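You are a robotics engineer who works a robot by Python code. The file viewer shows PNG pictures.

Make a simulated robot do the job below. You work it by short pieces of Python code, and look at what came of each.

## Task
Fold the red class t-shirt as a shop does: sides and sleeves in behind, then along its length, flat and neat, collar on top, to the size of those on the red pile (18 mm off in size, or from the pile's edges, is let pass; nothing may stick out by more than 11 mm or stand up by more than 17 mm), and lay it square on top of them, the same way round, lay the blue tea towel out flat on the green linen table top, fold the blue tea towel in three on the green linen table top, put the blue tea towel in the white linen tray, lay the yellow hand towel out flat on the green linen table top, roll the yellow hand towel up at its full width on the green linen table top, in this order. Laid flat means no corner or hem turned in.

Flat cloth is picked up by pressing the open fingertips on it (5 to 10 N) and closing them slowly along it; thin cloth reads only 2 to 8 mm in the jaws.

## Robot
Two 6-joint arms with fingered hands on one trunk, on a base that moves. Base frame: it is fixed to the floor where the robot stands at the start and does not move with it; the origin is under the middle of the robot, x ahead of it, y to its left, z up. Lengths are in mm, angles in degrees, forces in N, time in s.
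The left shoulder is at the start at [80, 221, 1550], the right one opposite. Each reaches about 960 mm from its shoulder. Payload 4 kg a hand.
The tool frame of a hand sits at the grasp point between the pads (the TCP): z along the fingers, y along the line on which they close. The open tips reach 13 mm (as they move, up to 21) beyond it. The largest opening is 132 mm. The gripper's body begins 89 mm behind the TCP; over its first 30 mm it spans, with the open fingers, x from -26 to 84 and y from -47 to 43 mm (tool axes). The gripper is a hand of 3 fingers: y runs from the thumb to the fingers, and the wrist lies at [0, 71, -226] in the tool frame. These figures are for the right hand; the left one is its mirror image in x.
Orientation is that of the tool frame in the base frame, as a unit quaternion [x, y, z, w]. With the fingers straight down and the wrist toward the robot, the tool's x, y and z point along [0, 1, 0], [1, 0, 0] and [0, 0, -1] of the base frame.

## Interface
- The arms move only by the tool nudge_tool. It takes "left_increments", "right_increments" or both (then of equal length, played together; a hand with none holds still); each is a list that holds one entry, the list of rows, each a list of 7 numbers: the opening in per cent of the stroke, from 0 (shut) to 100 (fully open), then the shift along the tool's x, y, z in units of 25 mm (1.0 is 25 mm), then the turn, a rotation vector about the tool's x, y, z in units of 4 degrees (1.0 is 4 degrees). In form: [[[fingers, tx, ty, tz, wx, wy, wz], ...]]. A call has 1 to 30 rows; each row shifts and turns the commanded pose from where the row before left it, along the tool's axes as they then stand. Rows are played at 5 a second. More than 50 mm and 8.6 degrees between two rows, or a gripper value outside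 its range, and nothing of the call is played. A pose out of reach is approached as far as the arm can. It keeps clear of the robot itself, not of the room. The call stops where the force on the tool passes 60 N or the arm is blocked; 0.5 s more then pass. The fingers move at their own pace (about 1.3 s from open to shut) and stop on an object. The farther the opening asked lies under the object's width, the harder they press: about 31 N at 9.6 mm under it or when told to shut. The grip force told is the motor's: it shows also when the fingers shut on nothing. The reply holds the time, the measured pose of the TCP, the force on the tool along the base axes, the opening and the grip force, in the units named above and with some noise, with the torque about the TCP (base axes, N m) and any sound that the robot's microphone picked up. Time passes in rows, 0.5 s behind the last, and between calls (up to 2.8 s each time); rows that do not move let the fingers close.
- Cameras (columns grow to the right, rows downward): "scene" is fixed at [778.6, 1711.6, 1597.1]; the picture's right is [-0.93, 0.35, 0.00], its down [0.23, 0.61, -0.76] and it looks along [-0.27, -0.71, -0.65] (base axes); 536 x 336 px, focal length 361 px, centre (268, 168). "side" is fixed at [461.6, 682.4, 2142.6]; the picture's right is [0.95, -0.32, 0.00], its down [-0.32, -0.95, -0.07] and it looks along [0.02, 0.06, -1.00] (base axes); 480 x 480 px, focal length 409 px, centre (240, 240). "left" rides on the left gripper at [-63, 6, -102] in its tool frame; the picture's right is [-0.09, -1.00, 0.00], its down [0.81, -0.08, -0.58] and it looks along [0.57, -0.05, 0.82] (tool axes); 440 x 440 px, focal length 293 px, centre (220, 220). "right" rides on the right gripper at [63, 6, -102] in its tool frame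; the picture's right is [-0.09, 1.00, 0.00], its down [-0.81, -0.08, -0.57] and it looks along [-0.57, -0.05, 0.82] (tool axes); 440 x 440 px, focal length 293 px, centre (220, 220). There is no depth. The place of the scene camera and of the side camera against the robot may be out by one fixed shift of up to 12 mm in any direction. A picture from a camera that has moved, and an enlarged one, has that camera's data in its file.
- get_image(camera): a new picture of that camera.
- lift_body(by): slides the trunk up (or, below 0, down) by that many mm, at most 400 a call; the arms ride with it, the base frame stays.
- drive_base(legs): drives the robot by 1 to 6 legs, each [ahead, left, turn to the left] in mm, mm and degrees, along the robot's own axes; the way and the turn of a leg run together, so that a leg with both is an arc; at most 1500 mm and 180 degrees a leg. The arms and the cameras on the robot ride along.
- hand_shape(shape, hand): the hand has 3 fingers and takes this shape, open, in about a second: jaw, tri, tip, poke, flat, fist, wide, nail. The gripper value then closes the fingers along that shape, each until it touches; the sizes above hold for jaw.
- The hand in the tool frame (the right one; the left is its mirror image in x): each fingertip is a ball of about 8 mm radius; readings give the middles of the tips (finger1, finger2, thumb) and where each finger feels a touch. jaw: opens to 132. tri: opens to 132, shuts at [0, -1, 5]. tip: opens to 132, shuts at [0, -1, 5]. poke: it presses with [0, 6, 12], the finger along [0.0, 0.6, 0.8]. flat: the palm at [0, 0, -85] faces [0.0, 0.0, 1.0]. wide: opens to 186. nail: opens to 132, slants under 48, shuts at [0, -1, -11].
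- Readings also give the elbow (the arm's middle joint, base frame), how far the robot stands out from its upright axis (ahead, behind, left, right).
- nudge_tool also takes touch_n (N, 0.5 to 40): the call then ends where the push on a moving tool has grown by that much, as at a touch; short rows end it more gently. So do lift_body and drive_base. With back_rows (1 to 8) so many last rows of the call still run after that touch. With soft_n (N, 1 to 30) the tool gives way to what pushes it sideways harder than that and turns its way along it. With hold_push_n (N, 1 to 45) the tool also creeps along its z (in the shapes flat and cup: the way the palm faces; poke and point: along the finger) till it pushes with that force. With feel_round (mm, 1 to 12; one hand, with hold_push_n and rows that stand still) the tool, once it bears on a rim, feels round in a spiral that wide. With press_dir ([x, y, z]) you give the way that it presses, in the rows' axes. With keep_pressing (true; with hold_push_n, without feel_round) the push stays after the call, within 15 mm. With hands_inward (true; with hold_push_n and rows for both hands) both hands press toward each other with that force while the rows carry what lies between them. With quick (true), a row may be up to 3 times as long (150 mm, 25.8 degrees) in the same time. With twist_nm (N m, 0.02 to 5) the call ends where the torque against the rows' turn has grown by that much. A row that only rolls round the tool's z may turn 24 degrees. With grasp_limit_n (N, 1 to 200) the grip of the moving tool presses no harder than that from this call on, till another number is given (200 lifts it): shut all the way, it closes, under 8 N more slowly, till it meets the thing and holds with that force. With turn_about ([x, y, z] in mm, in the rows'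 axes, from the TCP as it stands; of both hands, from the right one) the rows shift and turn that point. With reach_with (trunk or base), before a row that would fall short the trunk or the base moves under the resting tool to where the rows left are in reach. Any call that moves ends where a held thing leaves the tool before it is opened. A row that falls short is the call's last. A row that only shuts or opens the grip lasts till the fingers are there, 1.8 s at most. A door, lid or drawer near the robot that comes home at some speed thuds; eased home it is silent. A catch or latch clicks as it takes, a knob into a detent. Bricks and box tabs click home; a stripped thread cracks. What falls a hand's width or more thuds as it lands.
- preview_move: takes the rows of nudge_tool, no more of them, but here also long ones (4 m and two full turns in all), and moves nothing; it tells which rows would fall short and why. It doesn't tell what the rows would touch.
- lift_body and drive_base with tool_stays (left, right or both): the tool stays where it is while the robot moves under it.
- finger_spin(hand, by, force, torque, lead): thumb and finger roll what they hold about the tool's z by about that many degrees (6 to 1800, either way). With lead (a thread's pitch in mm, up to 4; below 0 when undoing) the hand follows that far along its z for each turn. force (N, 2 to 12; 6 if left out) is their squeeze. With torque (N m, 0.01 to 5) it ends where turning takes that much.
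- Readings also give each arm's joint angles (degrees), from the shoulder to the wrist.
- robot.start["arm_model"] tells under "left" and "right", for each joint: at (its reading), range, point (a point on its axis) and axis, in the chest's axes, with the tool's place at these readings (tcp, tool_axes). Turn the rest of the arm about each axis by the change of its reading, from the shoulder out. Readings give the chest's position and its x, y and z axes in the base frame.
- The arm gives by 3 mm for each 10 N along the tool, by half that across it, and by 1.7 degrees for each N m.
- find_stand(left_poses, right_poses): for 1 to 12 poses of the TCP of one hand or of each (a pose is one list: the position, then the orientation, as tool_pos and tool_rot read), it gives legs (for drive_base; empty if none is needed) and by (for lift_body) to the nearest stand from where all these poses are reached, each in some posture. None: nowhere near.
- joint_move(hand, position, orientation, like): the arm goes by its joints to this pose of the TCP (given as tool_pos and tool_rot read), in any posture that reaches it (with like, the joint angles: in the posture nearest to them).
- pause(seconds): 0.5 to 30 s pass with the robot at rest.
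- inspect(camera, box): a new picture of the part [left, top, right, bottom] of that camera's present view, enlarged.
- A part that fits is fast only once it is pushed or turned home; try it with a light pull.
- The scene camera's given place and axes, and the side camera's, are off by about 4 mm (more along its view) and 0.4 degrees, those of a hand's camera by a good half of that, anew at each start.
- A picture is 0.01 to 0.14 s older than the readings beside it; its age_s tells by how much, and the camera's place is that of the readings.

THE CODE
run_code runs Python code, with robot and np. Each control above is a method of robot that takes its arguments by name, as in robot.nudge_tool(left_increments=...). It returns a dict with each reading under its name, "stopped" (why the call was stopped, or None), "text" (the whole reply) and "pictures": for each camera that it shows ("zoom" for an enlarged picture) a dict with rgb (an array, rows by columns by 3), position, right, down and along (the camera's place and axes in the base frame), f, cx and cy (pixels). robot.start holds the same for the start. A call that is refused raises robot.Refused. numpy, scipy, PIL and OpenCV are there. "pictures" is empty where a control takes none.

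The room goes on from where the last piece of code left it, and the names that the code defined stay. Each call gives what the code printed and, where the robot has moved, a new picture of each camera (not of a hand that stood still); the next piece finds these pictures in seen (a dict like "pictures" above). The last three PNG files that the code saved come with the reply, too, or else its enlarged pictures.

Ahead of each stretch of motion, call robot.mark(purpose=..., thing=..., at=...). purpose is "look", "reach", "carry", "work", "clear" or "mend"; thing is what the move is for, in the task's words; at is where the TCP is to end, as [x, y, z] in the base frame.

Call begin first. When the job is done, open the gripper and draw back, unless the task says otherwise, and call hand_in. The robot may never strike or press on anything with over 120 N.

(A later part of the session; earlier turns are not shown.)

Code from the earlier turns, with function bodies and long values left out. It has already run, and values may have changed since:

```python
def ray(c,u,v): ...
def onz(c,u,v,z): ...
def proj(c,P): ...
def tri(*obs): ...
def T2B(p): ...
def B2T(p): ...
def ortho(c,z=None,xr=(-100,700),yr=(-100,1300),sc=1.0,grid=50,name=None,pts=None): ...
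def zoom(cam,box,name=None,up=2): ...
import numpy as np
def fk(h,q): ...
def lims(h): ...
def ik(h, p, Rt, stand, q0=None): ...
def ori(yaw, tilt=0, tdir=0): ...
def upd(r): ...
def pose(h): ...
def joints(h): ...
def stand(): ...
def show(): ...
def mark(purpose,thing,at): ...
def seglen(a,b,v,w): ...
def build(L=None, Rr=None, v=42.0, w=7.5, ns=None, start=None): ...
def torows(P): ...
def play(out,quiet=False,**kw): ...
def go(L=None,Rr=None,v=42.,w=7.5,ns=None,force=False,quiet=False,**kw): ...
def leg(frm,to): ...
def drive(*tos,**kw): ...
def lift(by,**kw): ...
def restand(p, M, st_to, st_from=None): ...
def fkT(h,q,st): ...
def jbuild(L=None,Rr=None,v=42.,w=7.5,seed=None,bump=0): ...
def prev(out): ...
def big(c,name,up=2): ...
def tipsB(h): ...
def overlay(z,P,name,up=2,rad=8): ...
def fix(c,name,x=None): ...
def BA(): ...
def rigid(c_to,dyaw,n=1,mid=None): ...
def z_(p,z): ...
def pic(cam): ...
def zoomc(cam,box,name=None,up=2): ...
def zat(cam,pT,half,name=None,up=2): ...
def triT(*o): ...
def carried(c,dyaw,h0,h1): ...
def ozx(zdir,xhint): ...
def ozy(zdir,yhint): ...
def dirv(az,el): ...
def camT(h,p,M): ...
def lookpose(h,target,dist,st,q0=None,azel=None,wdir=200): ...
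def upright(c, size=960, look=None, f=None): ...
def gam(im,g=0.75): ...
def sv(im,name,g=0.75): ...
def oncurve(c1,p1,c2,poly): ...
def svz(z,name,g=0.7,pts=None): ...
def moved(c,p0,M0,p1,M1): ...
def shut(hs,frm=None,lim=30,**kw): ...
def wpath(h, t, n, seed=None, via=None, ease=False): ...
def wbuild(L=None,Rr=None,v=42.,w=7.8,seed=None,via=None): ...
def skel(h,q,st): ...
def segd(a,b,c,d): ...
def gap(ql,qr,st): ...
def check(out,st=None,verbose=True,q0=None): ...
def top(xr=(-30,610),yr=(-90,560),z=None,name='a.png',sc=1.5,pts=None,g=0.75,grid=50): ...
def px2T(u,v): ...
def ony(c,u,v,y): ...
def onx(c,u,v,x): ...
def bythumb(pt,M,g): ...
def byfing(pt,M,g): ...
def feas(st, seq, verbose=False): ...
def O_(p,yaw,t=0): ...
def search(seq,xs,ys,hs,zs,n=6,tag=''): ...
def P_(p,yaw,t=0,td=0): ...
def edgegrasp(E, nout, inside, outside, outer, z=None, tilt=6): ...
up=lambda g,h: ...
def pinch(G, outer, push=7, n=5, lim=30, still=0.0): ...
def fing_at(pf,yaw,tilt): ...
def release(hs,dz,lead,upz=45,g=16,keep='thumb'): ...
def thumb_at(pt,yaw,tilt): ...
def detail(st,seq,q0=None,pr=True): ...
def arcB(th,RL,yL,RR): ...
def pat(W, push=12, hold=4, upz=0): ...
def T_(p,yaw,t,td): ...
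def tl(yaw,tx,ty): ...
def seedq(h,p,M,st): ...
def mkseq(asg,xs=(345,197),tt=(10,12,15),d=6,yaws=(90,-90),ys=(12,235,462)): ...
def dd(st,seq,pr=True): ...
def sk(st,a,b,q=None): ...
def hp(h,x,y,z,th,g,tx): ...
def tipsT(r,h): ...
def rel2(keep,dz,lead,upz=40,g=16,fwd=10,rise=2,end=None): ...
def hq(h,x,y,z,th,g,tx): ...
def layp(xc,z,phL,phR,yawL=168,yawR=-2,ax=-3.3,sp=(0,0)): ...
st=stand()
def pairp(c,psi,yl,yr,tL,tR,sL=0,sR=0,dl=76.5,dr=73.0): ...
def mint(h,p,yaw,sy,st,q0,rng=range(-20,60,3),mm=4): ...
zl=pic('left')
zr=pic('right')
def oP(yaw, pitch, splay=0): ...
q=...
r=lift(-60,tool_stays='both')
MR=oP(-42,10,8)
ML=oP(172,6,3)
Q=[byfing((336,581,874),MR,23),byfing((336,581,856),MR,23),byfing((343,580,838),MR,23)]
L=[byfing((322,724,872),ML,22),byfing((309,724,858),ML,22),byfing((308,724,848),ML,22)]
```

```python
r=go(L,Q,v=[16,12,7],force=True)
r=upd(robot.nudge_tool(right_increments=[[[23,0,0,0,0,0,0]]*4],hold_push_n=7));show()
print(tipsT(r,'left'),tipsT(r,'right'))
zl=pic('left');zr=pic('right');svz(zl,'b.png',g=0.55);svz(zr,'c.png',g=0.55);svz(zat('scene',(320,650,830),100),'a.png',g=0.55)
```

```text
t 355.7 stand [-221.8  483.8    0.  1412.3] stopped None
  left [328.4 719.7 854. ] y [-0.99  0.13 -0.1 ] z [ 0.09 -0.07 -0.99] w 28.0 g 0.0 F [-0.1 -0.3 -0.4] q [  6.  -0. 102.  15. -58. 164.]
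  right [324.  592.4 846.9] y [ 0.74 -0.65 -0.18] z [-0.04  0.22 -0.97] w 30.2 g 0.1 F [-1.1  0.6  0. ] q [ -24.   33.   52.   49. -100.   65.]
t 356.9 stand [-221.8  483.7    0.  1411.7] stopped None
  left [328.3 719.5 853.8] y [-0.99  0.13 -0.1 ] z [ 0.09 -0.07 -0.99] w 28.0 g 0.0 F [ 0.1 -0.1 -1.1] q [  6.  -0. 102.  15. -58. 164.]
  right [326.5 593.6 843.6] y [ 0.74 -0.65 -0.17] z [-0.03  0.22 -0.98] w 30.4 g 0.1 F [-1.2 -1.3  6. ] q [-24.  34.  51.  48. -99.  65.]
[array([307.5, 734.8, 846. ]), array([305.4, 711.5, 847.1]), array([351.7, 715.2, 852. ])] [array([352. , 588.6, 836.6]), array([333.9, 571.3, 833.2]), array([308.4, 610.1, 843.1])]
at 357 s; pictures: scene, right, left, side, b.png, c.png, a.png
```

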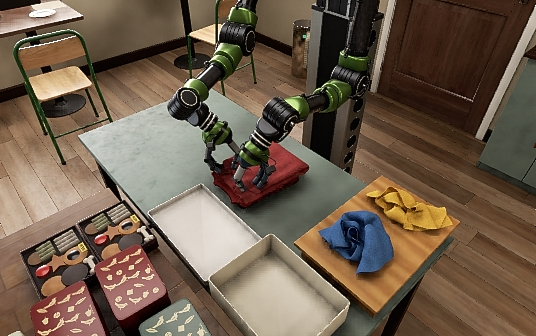

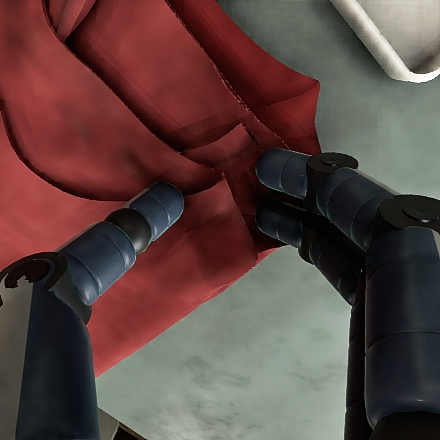

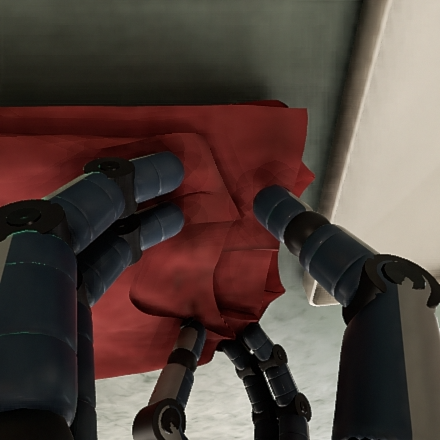

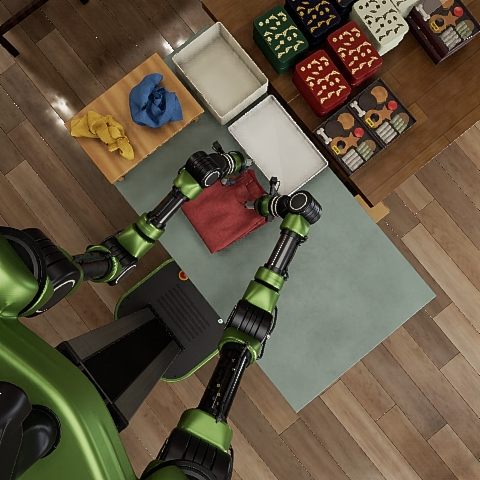

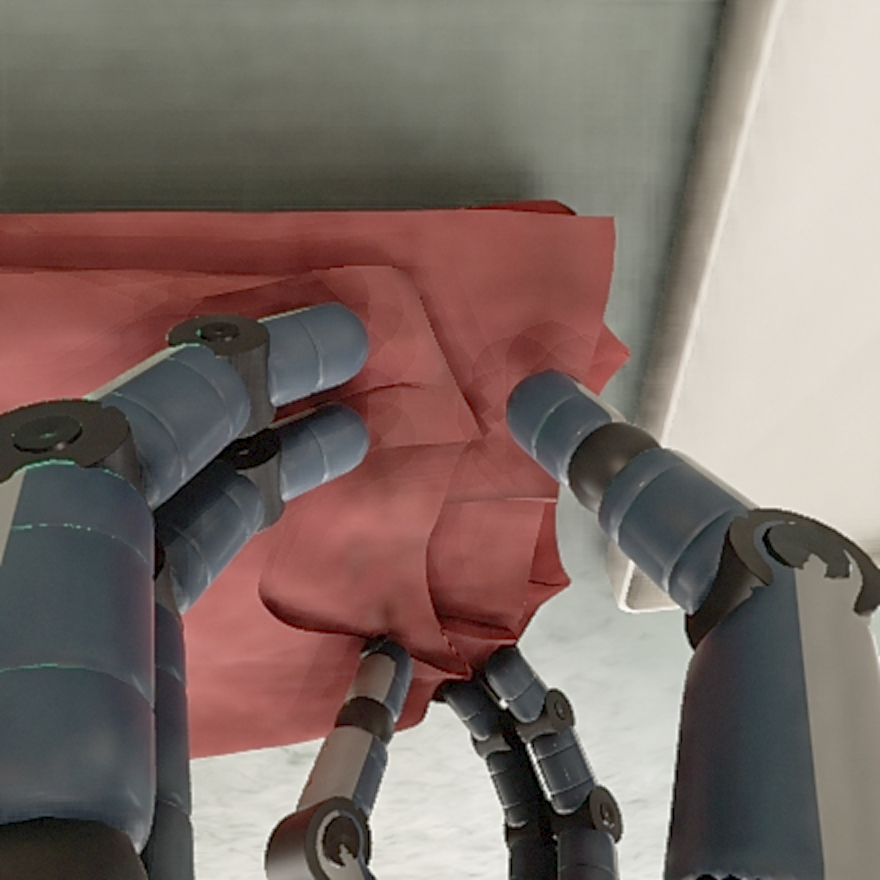

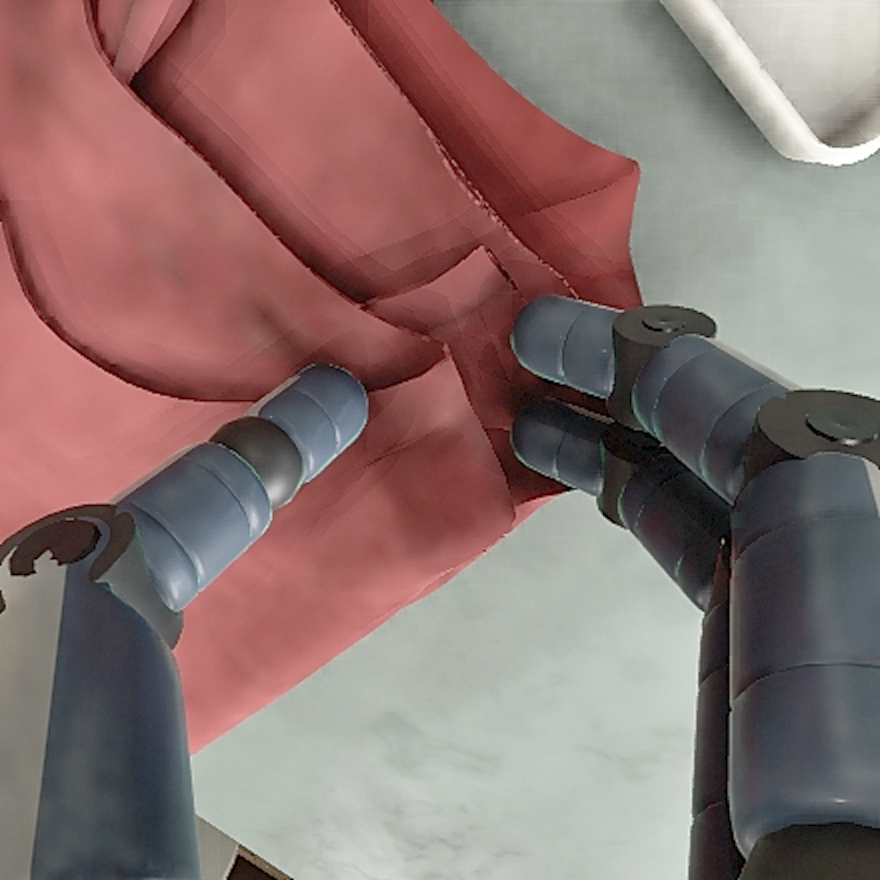

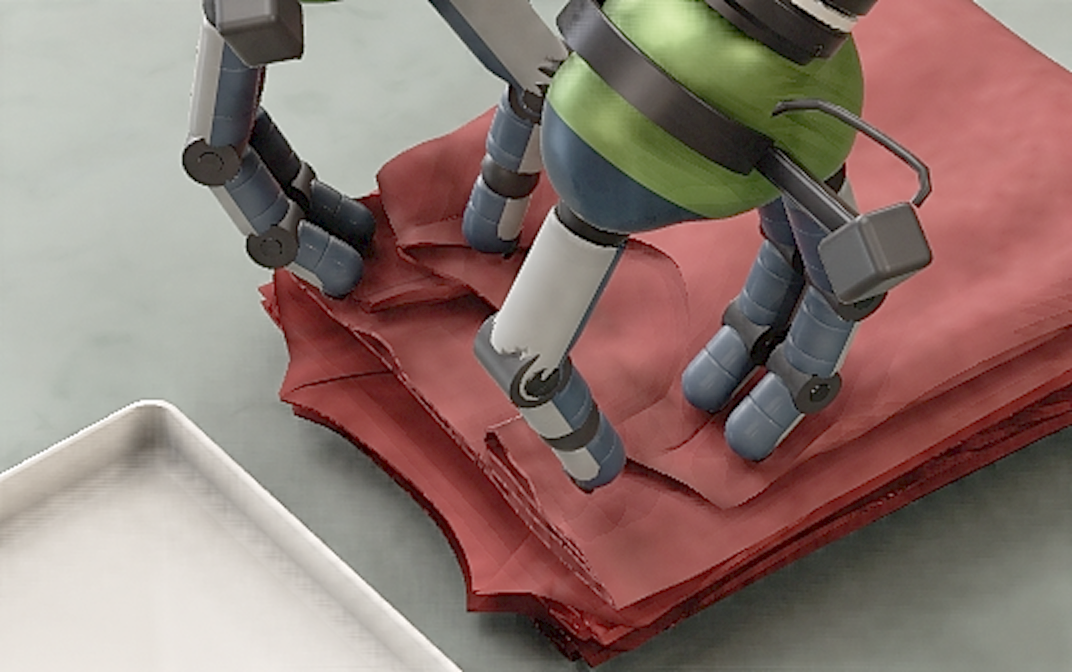

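```python
mark('reach','red class t-shirt',(326,590,843))
MR=oP(-40,-2,6);ML=oP(172,5,2)
Q=[bythumb((307,607,846),oP(-42,6,7),23),bythumb((305,604,839),MR,23)]
L=[byfing((308,722,842),ML,22),byfing((308,722,838),ML,22)]
r=go(L,Q,ns=[2,2],force=True,quiet=True)
r=upd(robot.nudge_tool(left_increments=[[[22,0,0,0,0,0,0]]*4],right_increments=[[[23,0,0,0,0,0,0]]*4],hold_push_n=5));show()
print(tipsT(r,'left'),tipsT(r,'right'))
zl=pic('left');zr=pic('right');svz(zl,'b.png',g=0.55);svz(zr,'c.png',g=0.55);zc=zat('scene',(320,650,830),100);svz(zc,'a.png',g=0.55)
```

```text
t 359.8 stand [-221.8  483.8    0.  1413.6] stopped None
  left [329.8 719.3 844.1] y [-0.99  0.14 -0.09] z [ 0.08 -0.05 -1.  ] w 29.0 g 0.1 F [-1.6 -0.3  4. ] q [  6.   0. 100.  13. -57. 165.]
  right [321.2 590.5 841.7] y [ 0.76 -0.65  0.03] z [ 0.09  0.06 -0.99] w 30.2 g 0.0 F [-0.6  1.   4.8] q [-29.  30.  60.  38. -98.  69.]
[array([309. , 734.7, 836.9]), array([306.8, 711.4, 837.6]), array([353.3, 715.2, 841.9])] [array([347.5, 585.3, 838.9]), array([331.7, 566.4, 835.9]), array([303. , 606.2, 836.4])]
at 360 s; pictures: scene, right, left, side, b.png, c.png, a.png
```

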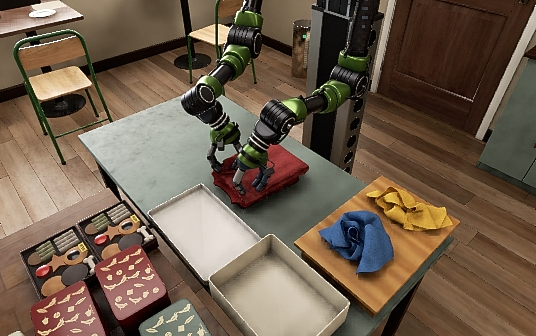

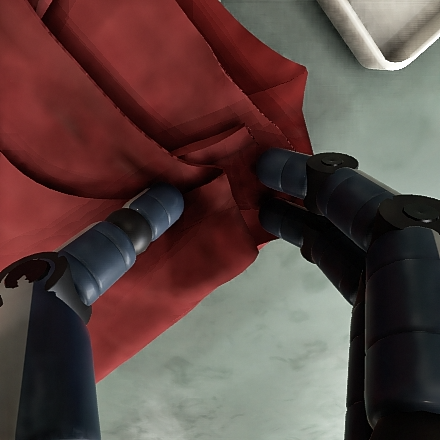

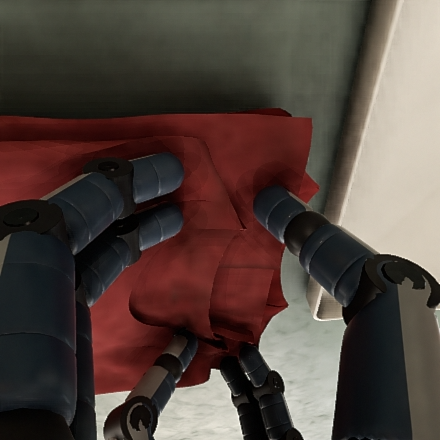

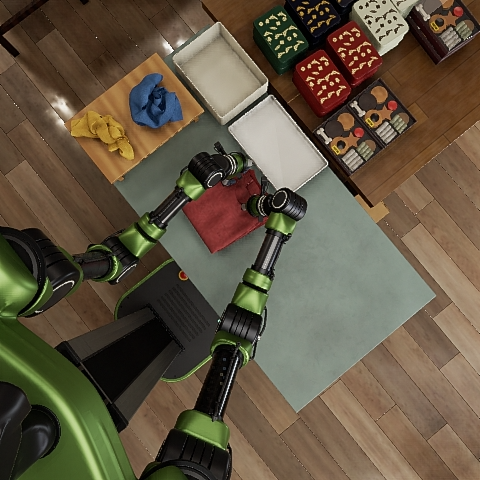

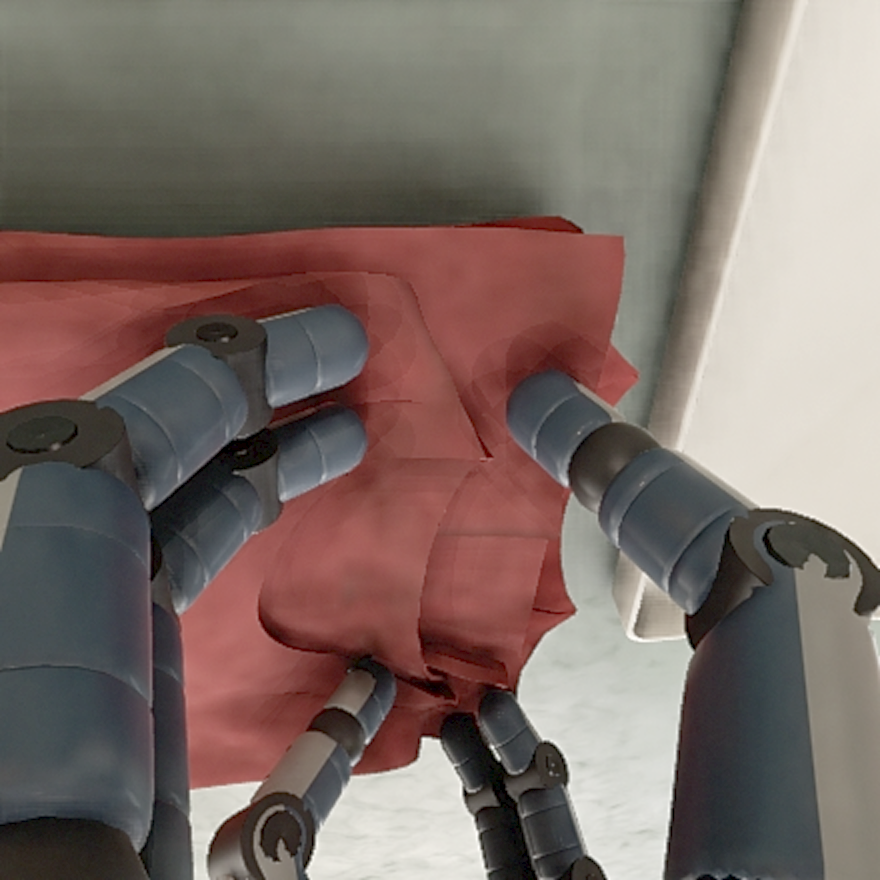

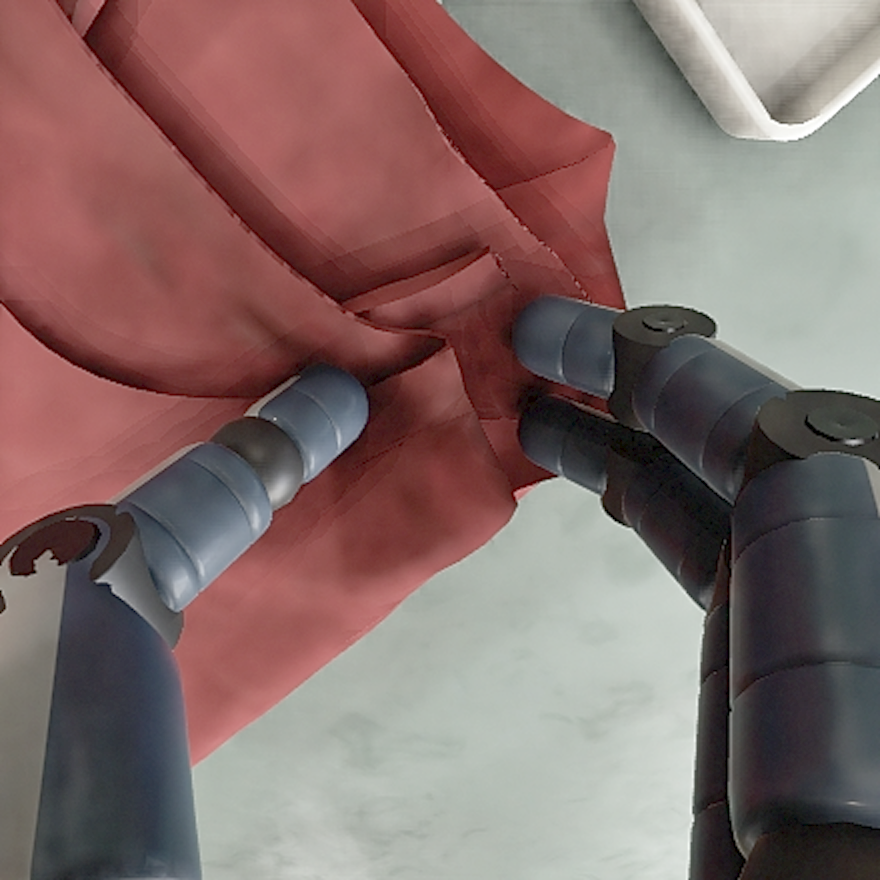

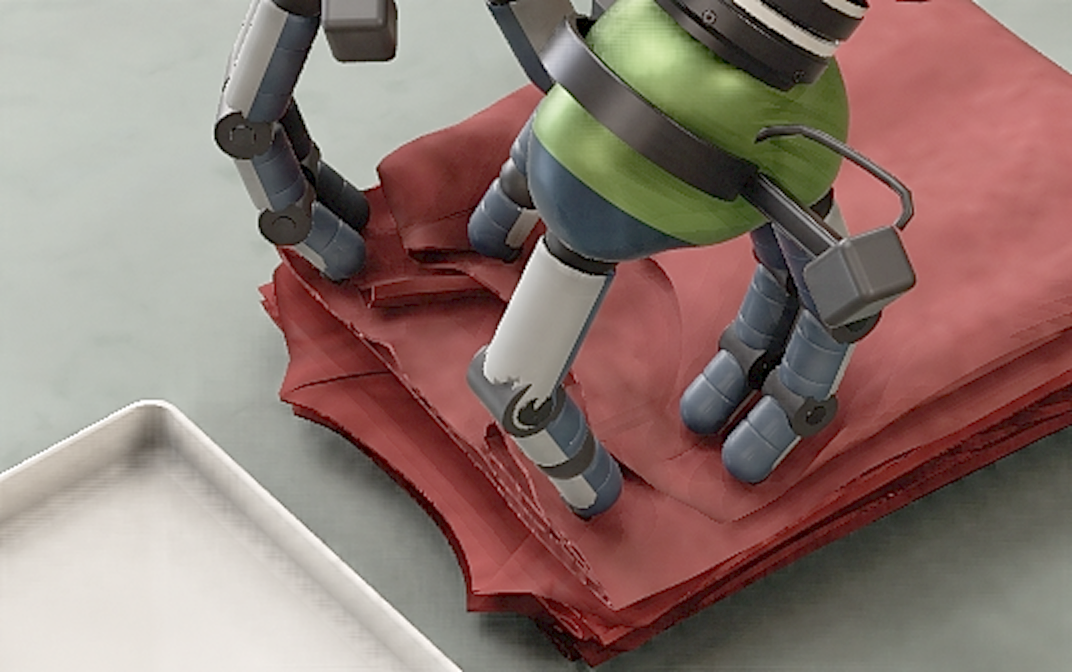

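```python
print('R neck',triT((zr,447,347),(zc,410,261)))
print('R corner',triT((zr,516,505),(zc,377,168)))
print('R flap corner',triT((zr,493,252),(zc,368,290)))
print('L neck',triT((zl,490,459),(zc,622,468)))
print('L corner',triT((zl,405,279),(zc,728,521)))
print('L hem corner',triT((zl,623,238),(zc,615,608)))
```

```text
R neck (array([328.3, 595.7, 831.6]), [0.3, 0.3])
R corner (array([313.3, 558.5, 837.6]), [0.4, 0.4])
R flap corner (array([349.3, 604. , 837.7]), [0.1, 0.1])
L neck (array([341.9, 713.1, 844.1]), [5.7, 5.7])
L corner (array([326.3, 743.7, 828.9]), [1.3, 1.3])
L hem corner (array([371.2, 748.2, 827.9]), [0.9, 0.9])
at 360 s; pictures: none, as the robot has not moved
```

```python
ML=oP(172,-5,2)
L=[byfing((306,722,848),oP(172,2,2),23),byfing((286,722,849),ML,23),byfing((286,722,841),ML,23)]
r=go(L,None,ns=[1,3,2],force=True,quiet=True)
gl=[(23,-5.5),(23,-5.5),(19,-7),(15,-9),(11,-11),(7,-14),(3.5,-16),(0,-16),(0,-16)]
gr=[(23,-1),(23,-1),(19,-1),(15,-1),(11,-1),(7,0),(3.5,1),(0,1),(0,1)]
L=[byfing((286-(1.5 if g<7 else 0),722,840),oP(172,th,2),g) for g,th in gl];Q=[bythumb((303,606.2,836.4),oP(-40,th,3),g) for g,th in gr]
mark('work','red class t-shirt',L[-1][0])
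r=go(L,Q,ns=[1,2,1,1,1,1,1,1,2],hold_push_n=4,grasp_limit_n=12,force=True)
print(tipsT(r,'left'),tipsT(r,'right'))
zl=pic('left');zr=pic('right');svz(zl,'b.png',g=0.55);svz(zr,'c.png',g=0.55);zc=zat('scene',(320,650,830),100);svz(zc,'a.png',g=0.55)
```

```text
t 364.5 stand [-221.7  483.8    0.  1411.6] stopped None
  left [293.2 720.3 841. ] y [-0.95  0.14  0.27] z [-0.28  0.   -0.96] w 10.1 g 11.9 F [ 0.6 -0.5  3.3] q [  4.   7.  95.   7. -78. 169.]
  right [309.5 600.7 838.2] y [ 0.77 -0.64 -0.01] z [ 0.02  0.05 -1.  ] w 9.7 g 12.1 F [ 1.6 -0.9  3.8] q [-30.  32.  55.  39. -99.  71.]
[array([285.4, 733.8, 840.1]), array([283.2, 709.6, 840.9]), array([300.2, 719.4, 837.5])] [array([323.5, 605.9, 834.2]), array([309.4, 585.7, 834.2]), array([304.2, 604.9, 837.4])]
at 364 s; pictures: scene, right, left, side, b.png, c.png, a.png
```

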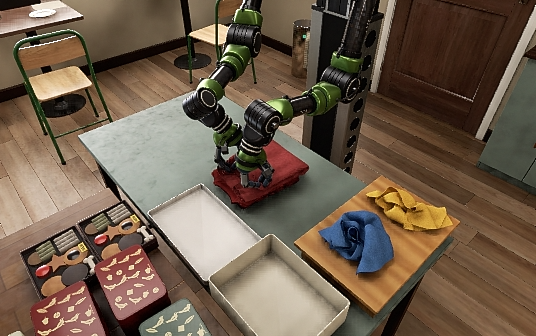

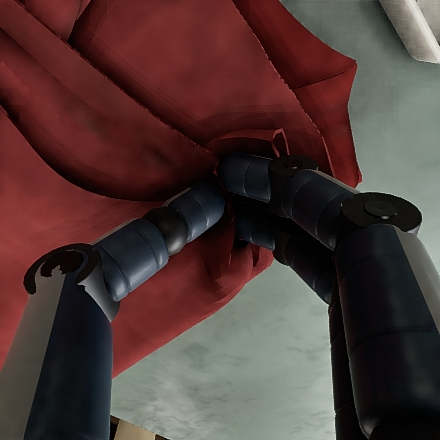

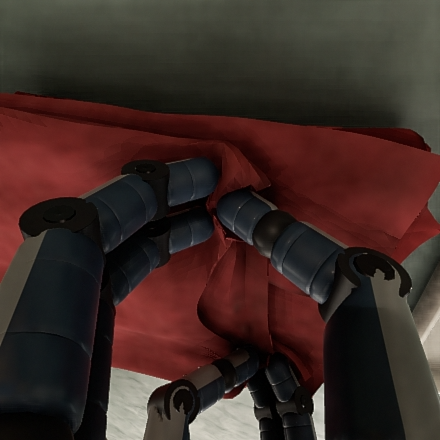

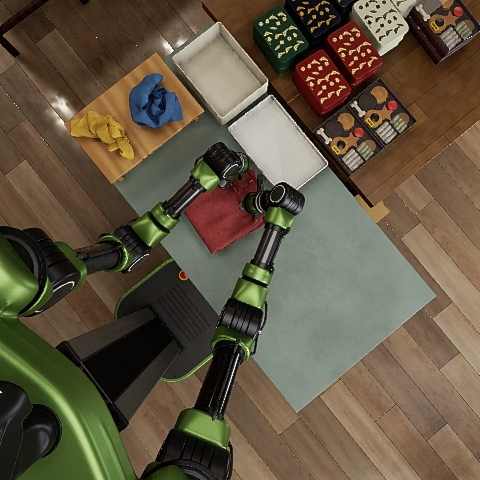

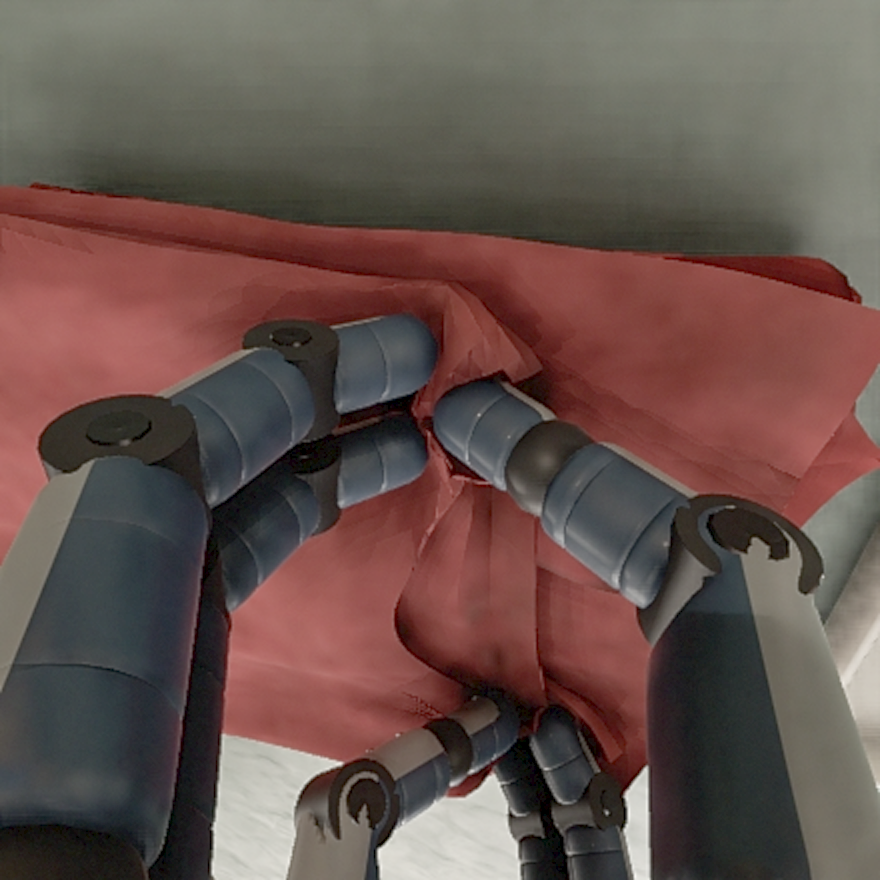

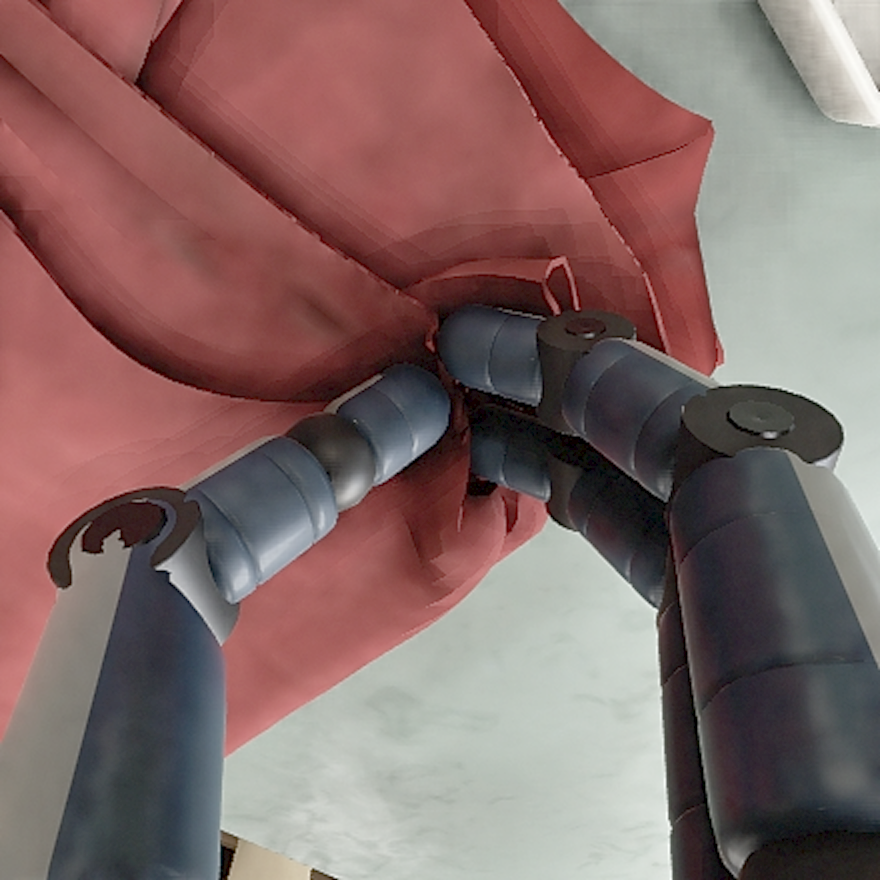

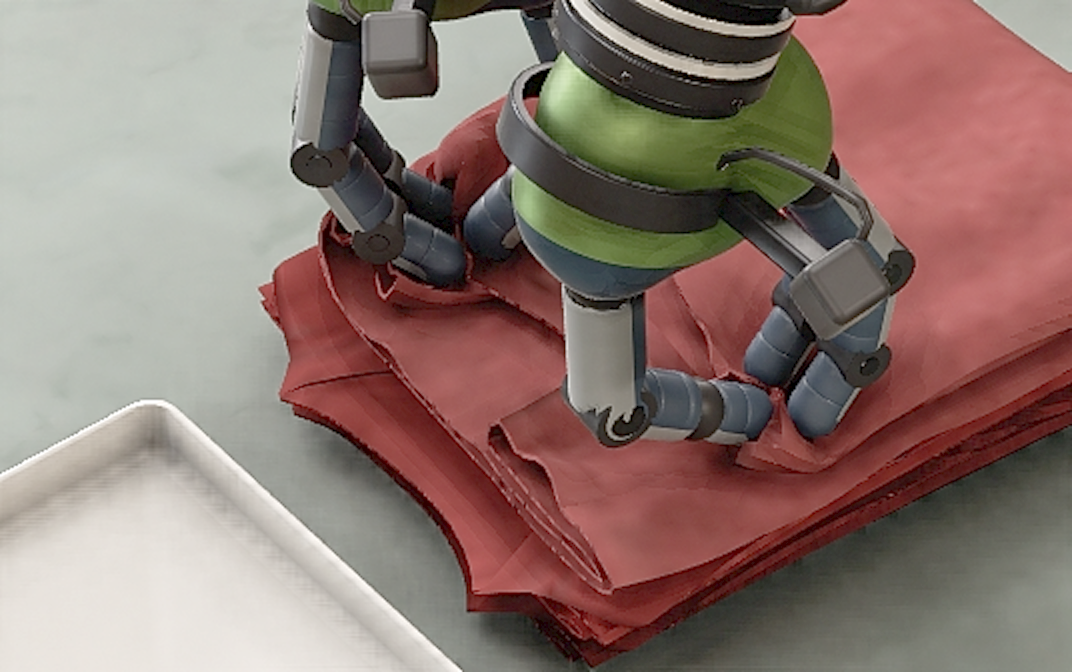

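```python
pl,Ml=pose('left');pq,Mq=pose('right')
r=go([(pl+[4,2,12],Ml,0),(pl+[12,3,28],oP(172,-10,2),0)],[(pq+[3,-3,12],Mq,0),(pq+[10,-8,28],oP(-40,1,5),0)],v=8,force=True)
print(tipsT(r,'left'),tipsT(r,'right'))
zl=pic('left');zr=pic('right');svz(zl,'b.png',g=0.55);svz(zr,'c.png',g=0.55);zc=zat('scene',(320,650,840),100);svz(zc,'a.png',g=0.55)
```

```text
t 366.1 stand [-221.8  483.8    0.  1411.5] stopped None
  left [304.  724.2 867.6] y [-0.97  0.14  0.18] z [-0.18 -0.01 -0.98] w 8.6 g 11.5 F [-0.9 -0.9 -0.2] q [  4.   6. 100.   8. -77. 168.]
  right [319.6 593.1 864.5] y [ 0.77 -0.64 -0.02] z [ 0.04  0.09 -1.  ] w 6.7 g 12.2 F [-0.2  0.4  0.7] q [ -28.   31.   62.   41. -103.   72.]
[array([296.4, 737.5, 864.3]), array([294. , 713.5, 866.6]), array([310. , 723.5, 865.5])] [array([333.7, 598.3, 861. ]), array([319.5, 577.5, 859.4]), array([313.9, 597.4, 862.5])]
at 366 s; pictures: scene, right, left, side, b.png, c.png, a.png
```

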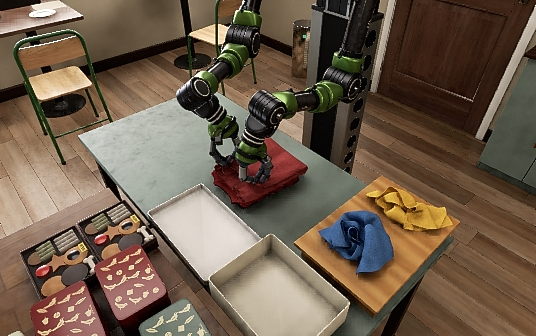

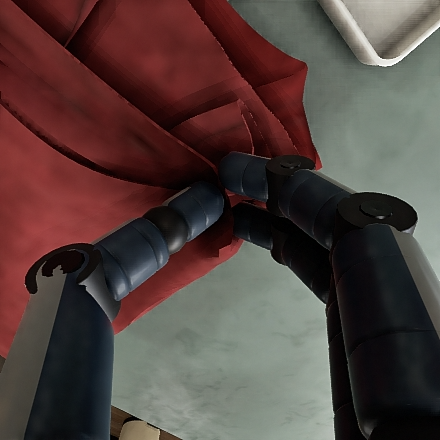

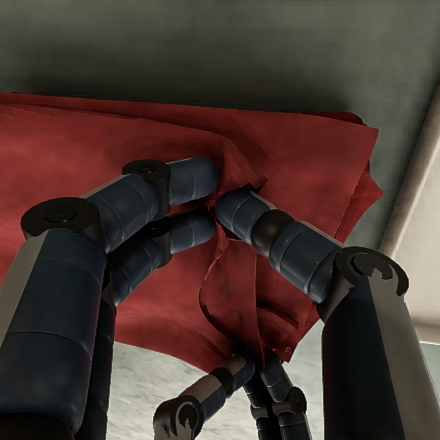

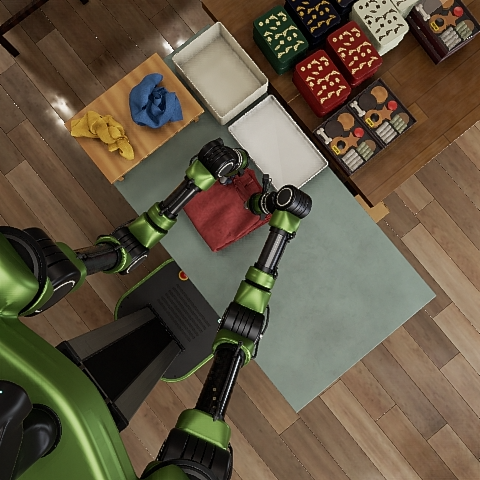

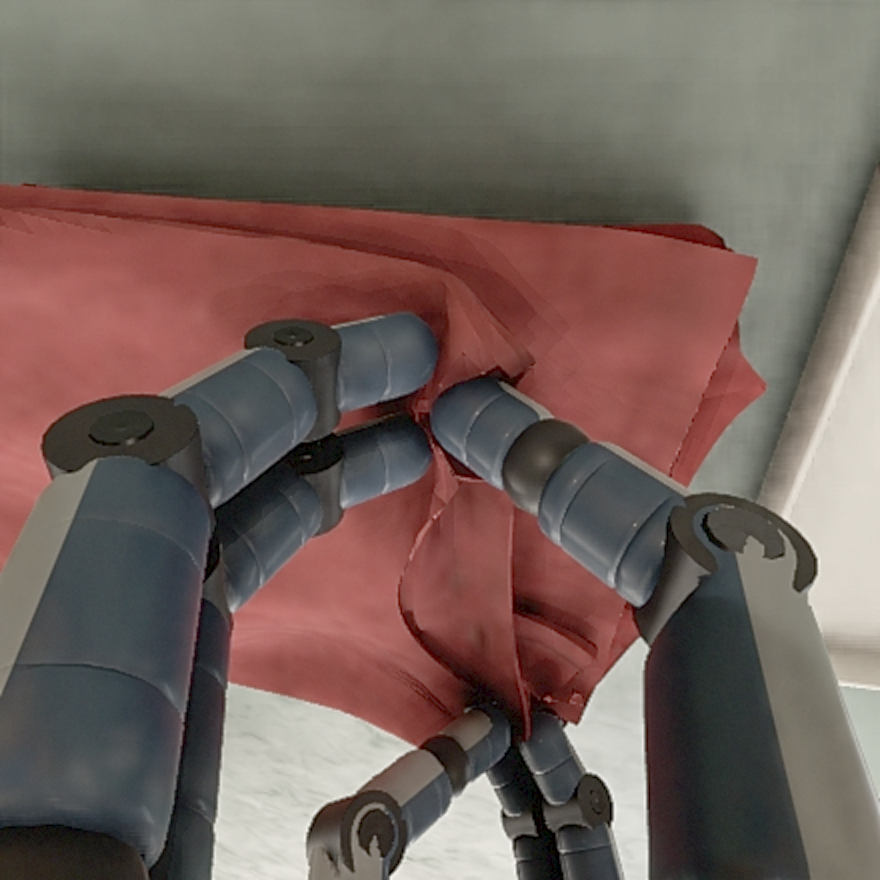

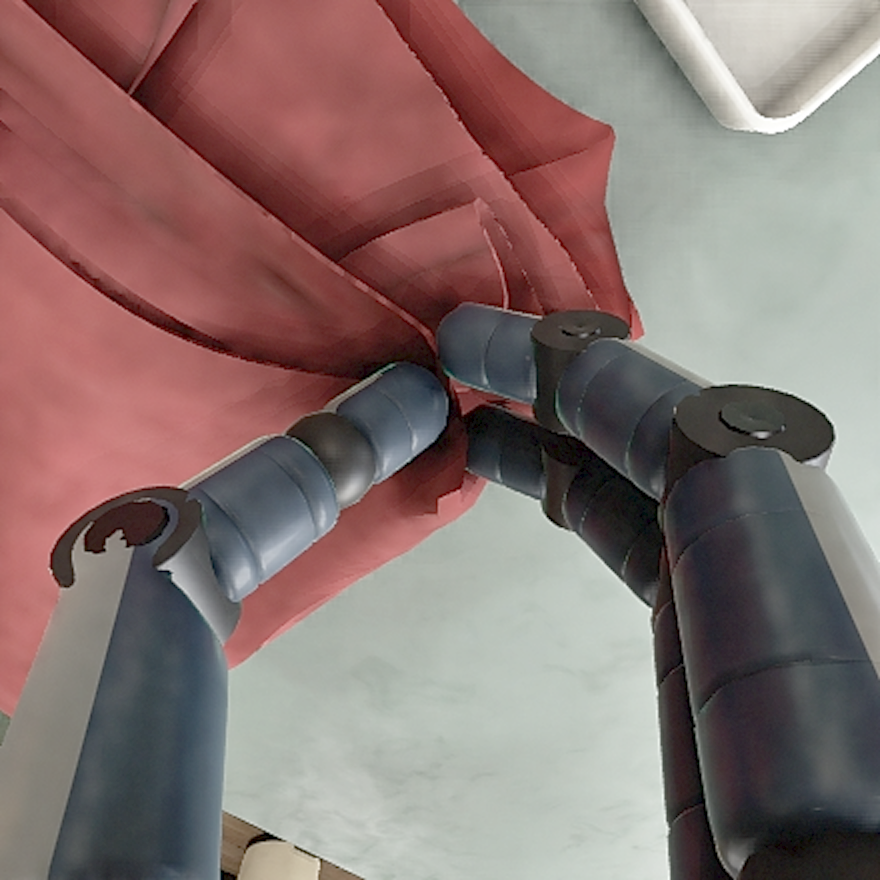

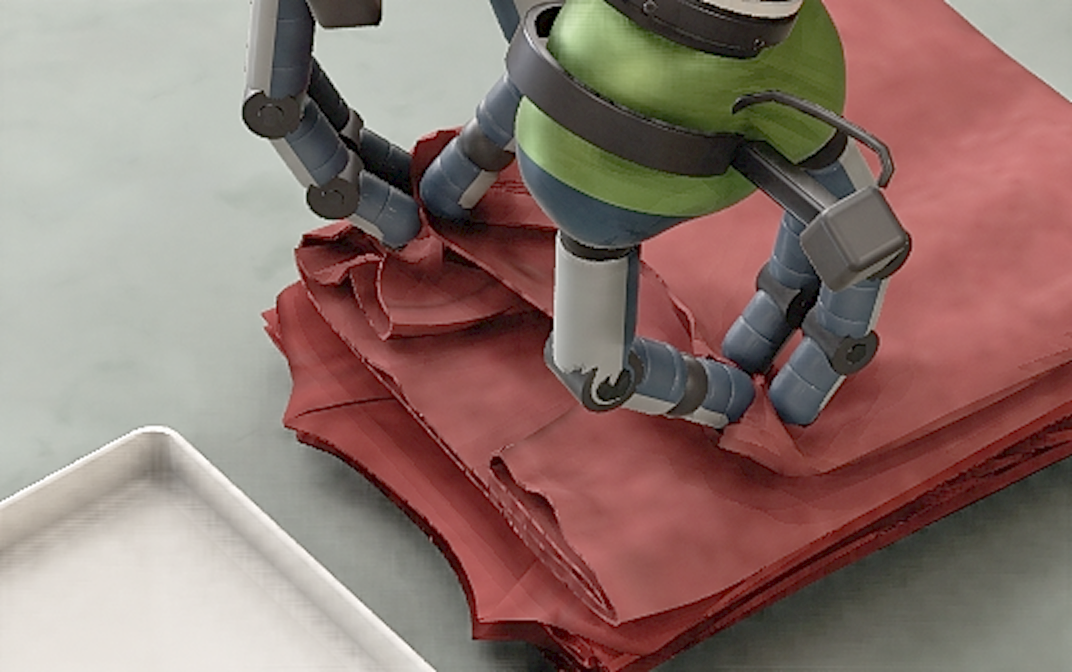

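```python
mark('work','red class t-shirt',(335,720,843))
ML=oP(172,-8,2);MR=oP(-40,1,6)
r=go([((324,722,862),ML,0),((334,720,846),ML,0)],[((343,598,860),MR,0),((357,600,846),MR,0)],v=7,force=True)
print(tipsT(r,'left'),tipsT(r,'right'))
top((80,420),(500,800),z=828,name='a.png',sc=2.2)
zr=pic('right');svz(zr,'c.png',g=0.55);zc=zat('scene',(265,665,830),125);svz(zc,'b.png',g=0.55)
```

```text
t 368.1 stand [-221.8  483.8    0.  1411.5] stopped None
  left [334.9 719.7 847.1] y [-0.98  0.14  0.14] z [-0.14 -0.02 -0.99] w 7.4 g 12.4 F [0.4 0.4 0.6] q [  4.   8.  94.   9. -71. 168.]
  right [357.4 600.1 844.9] y [ 0.77 -0.64 -0.02] z [ 0.06  0.09 -0.99] w 6.7 g 12.3 F [0.4 0.5 0.6] q [-27.  39.  44.  40. -96.  64.]
[array([328.5, 733.3, 843.5]), array([325.1, 708.5, 845.7]), array([342.1, 718. , 844. ])] [array([371.5, 605.3, 841.6]), array([357.4, 584.5, 839.8]), array([351.7, 604.4, 842.9])]
at 368 s; pictures: scene, right, left, side, a.png, c.png, b.png
```

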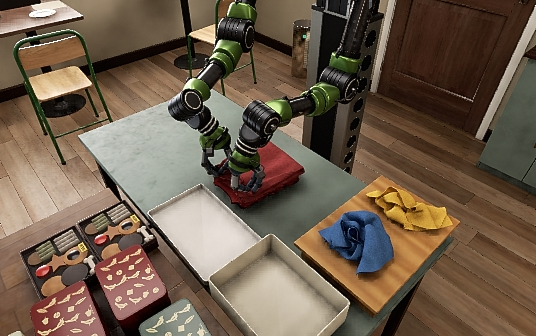

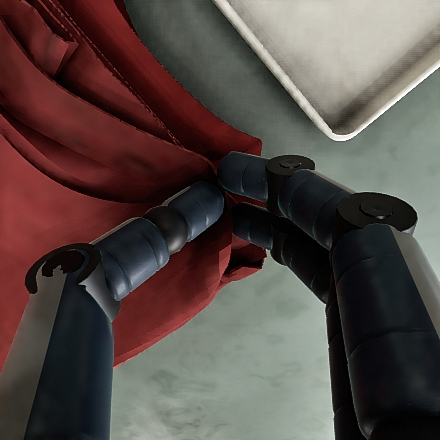

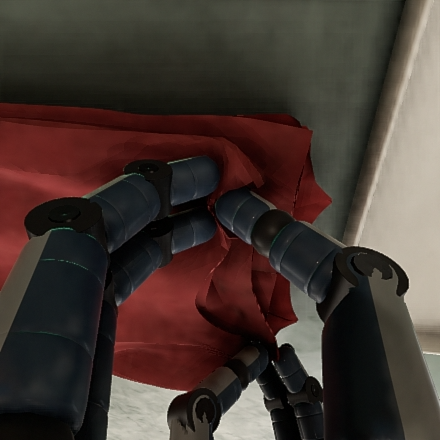

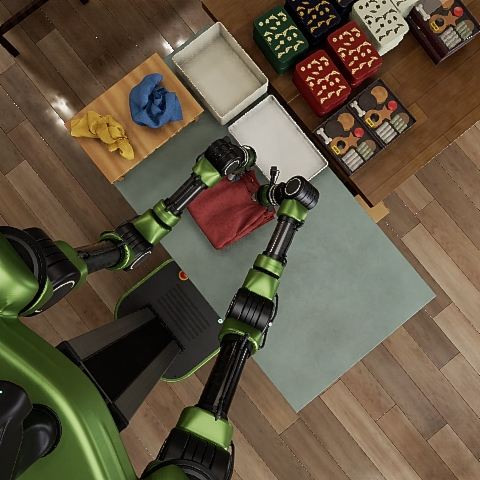

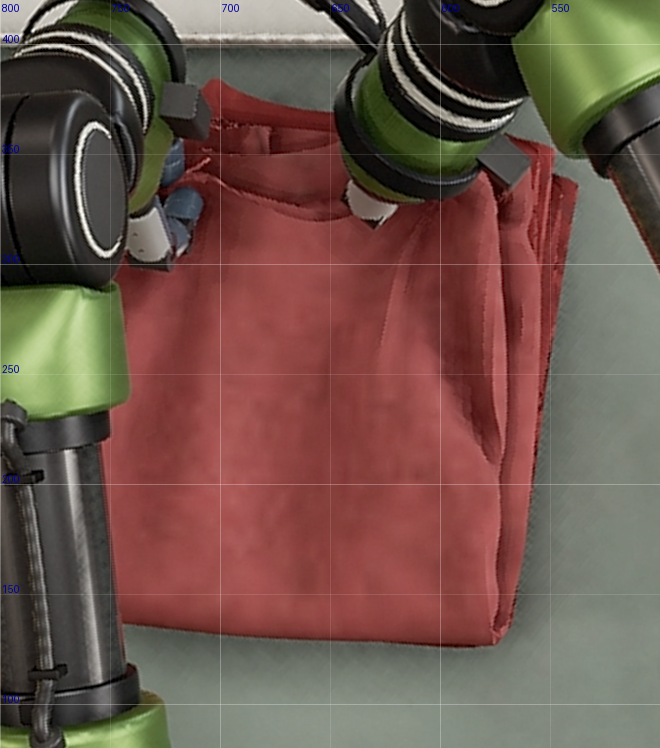

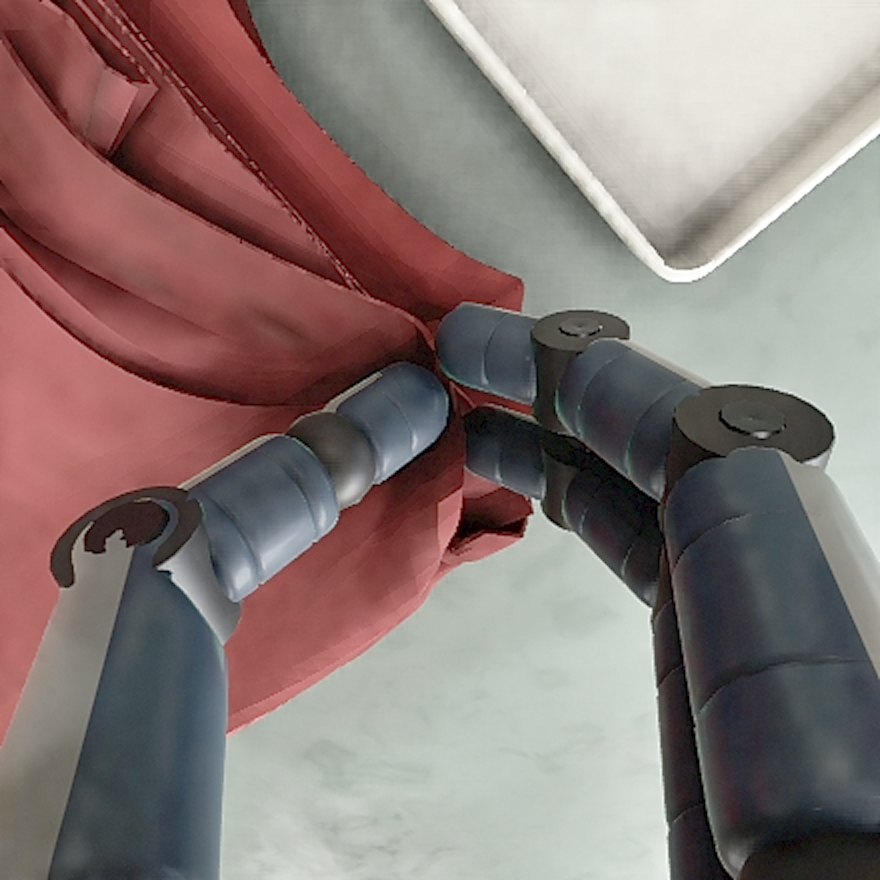

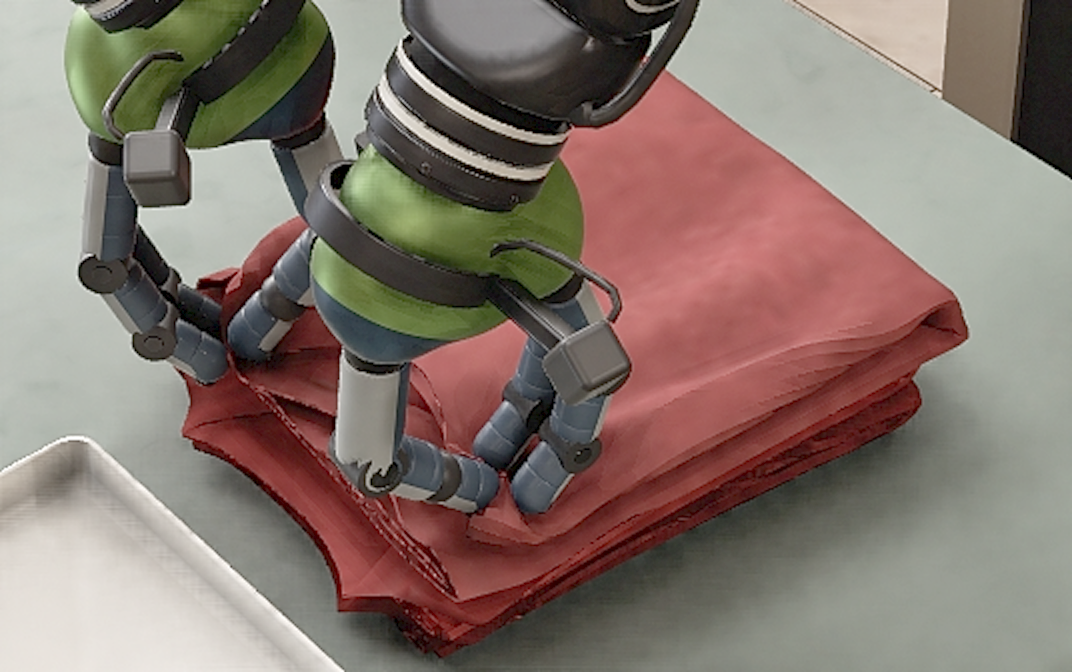

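```python
gl=[(0,-13),(0,-13),(6,-13),(11,-11),(16,-9),(21,-8),(27,-7),(27,-7)]
gr=[(0,6),(0,6),(6,7),(11,7),(16,7),(21,7),(27,7),(27,7)]
L=[byfing((331,720.5,841),oP(174,th,2),g) for g,th in gl];Q=[bythumb((352,603,841),oP(-40,th,5),g) for g,th in gr]
r=go(L,Q,ns=[2,2,1,1,1,1,1,1],hold_push_n=3,force=True)
print(tipsT(r,'left'),tipsT(r,'right'))
zl=pic('left');zr=pic('right');svz(zl,'a.png',g=0.55);svz(zr,'c.png',g=0.55);zc=zat('scene',(320,650,830),100);svz(zc,'b.png',g=0.55)
```

```text
t 370.7 stand [-221.7  483.8    0.  1411.5] stopped None
  left [356.  719.  840.3] y [-0.99  0.1   0.12] z [-0.12 -0.02 -0.99] w 37.9 g 4.7 F [-0.2  0.3  2. ] q [  4.  11.  89.   7. -67. 171.]
  right [371.3 586.  836.5] y [ 0.76 -0.63 -0.13] z [-0.04  0.15 -0.99] w 40.3 g 0.1 F [ 0.5 -0.2  2.3] q [-23.  53.  15.  43. -90.  53.]
[array([330.8, 732.7, 838.8]), array([328.5, 710.1, 840.1]), array([379.4, 716.6, 835. ])] [array([399. , 578.9, 829.6]), array([382.7, 561. , 827.8]), array([346.3, 607.9, 836.7])]
at 372 s; pictures: scene, right, left, side, a.png, c.png, b.png
```

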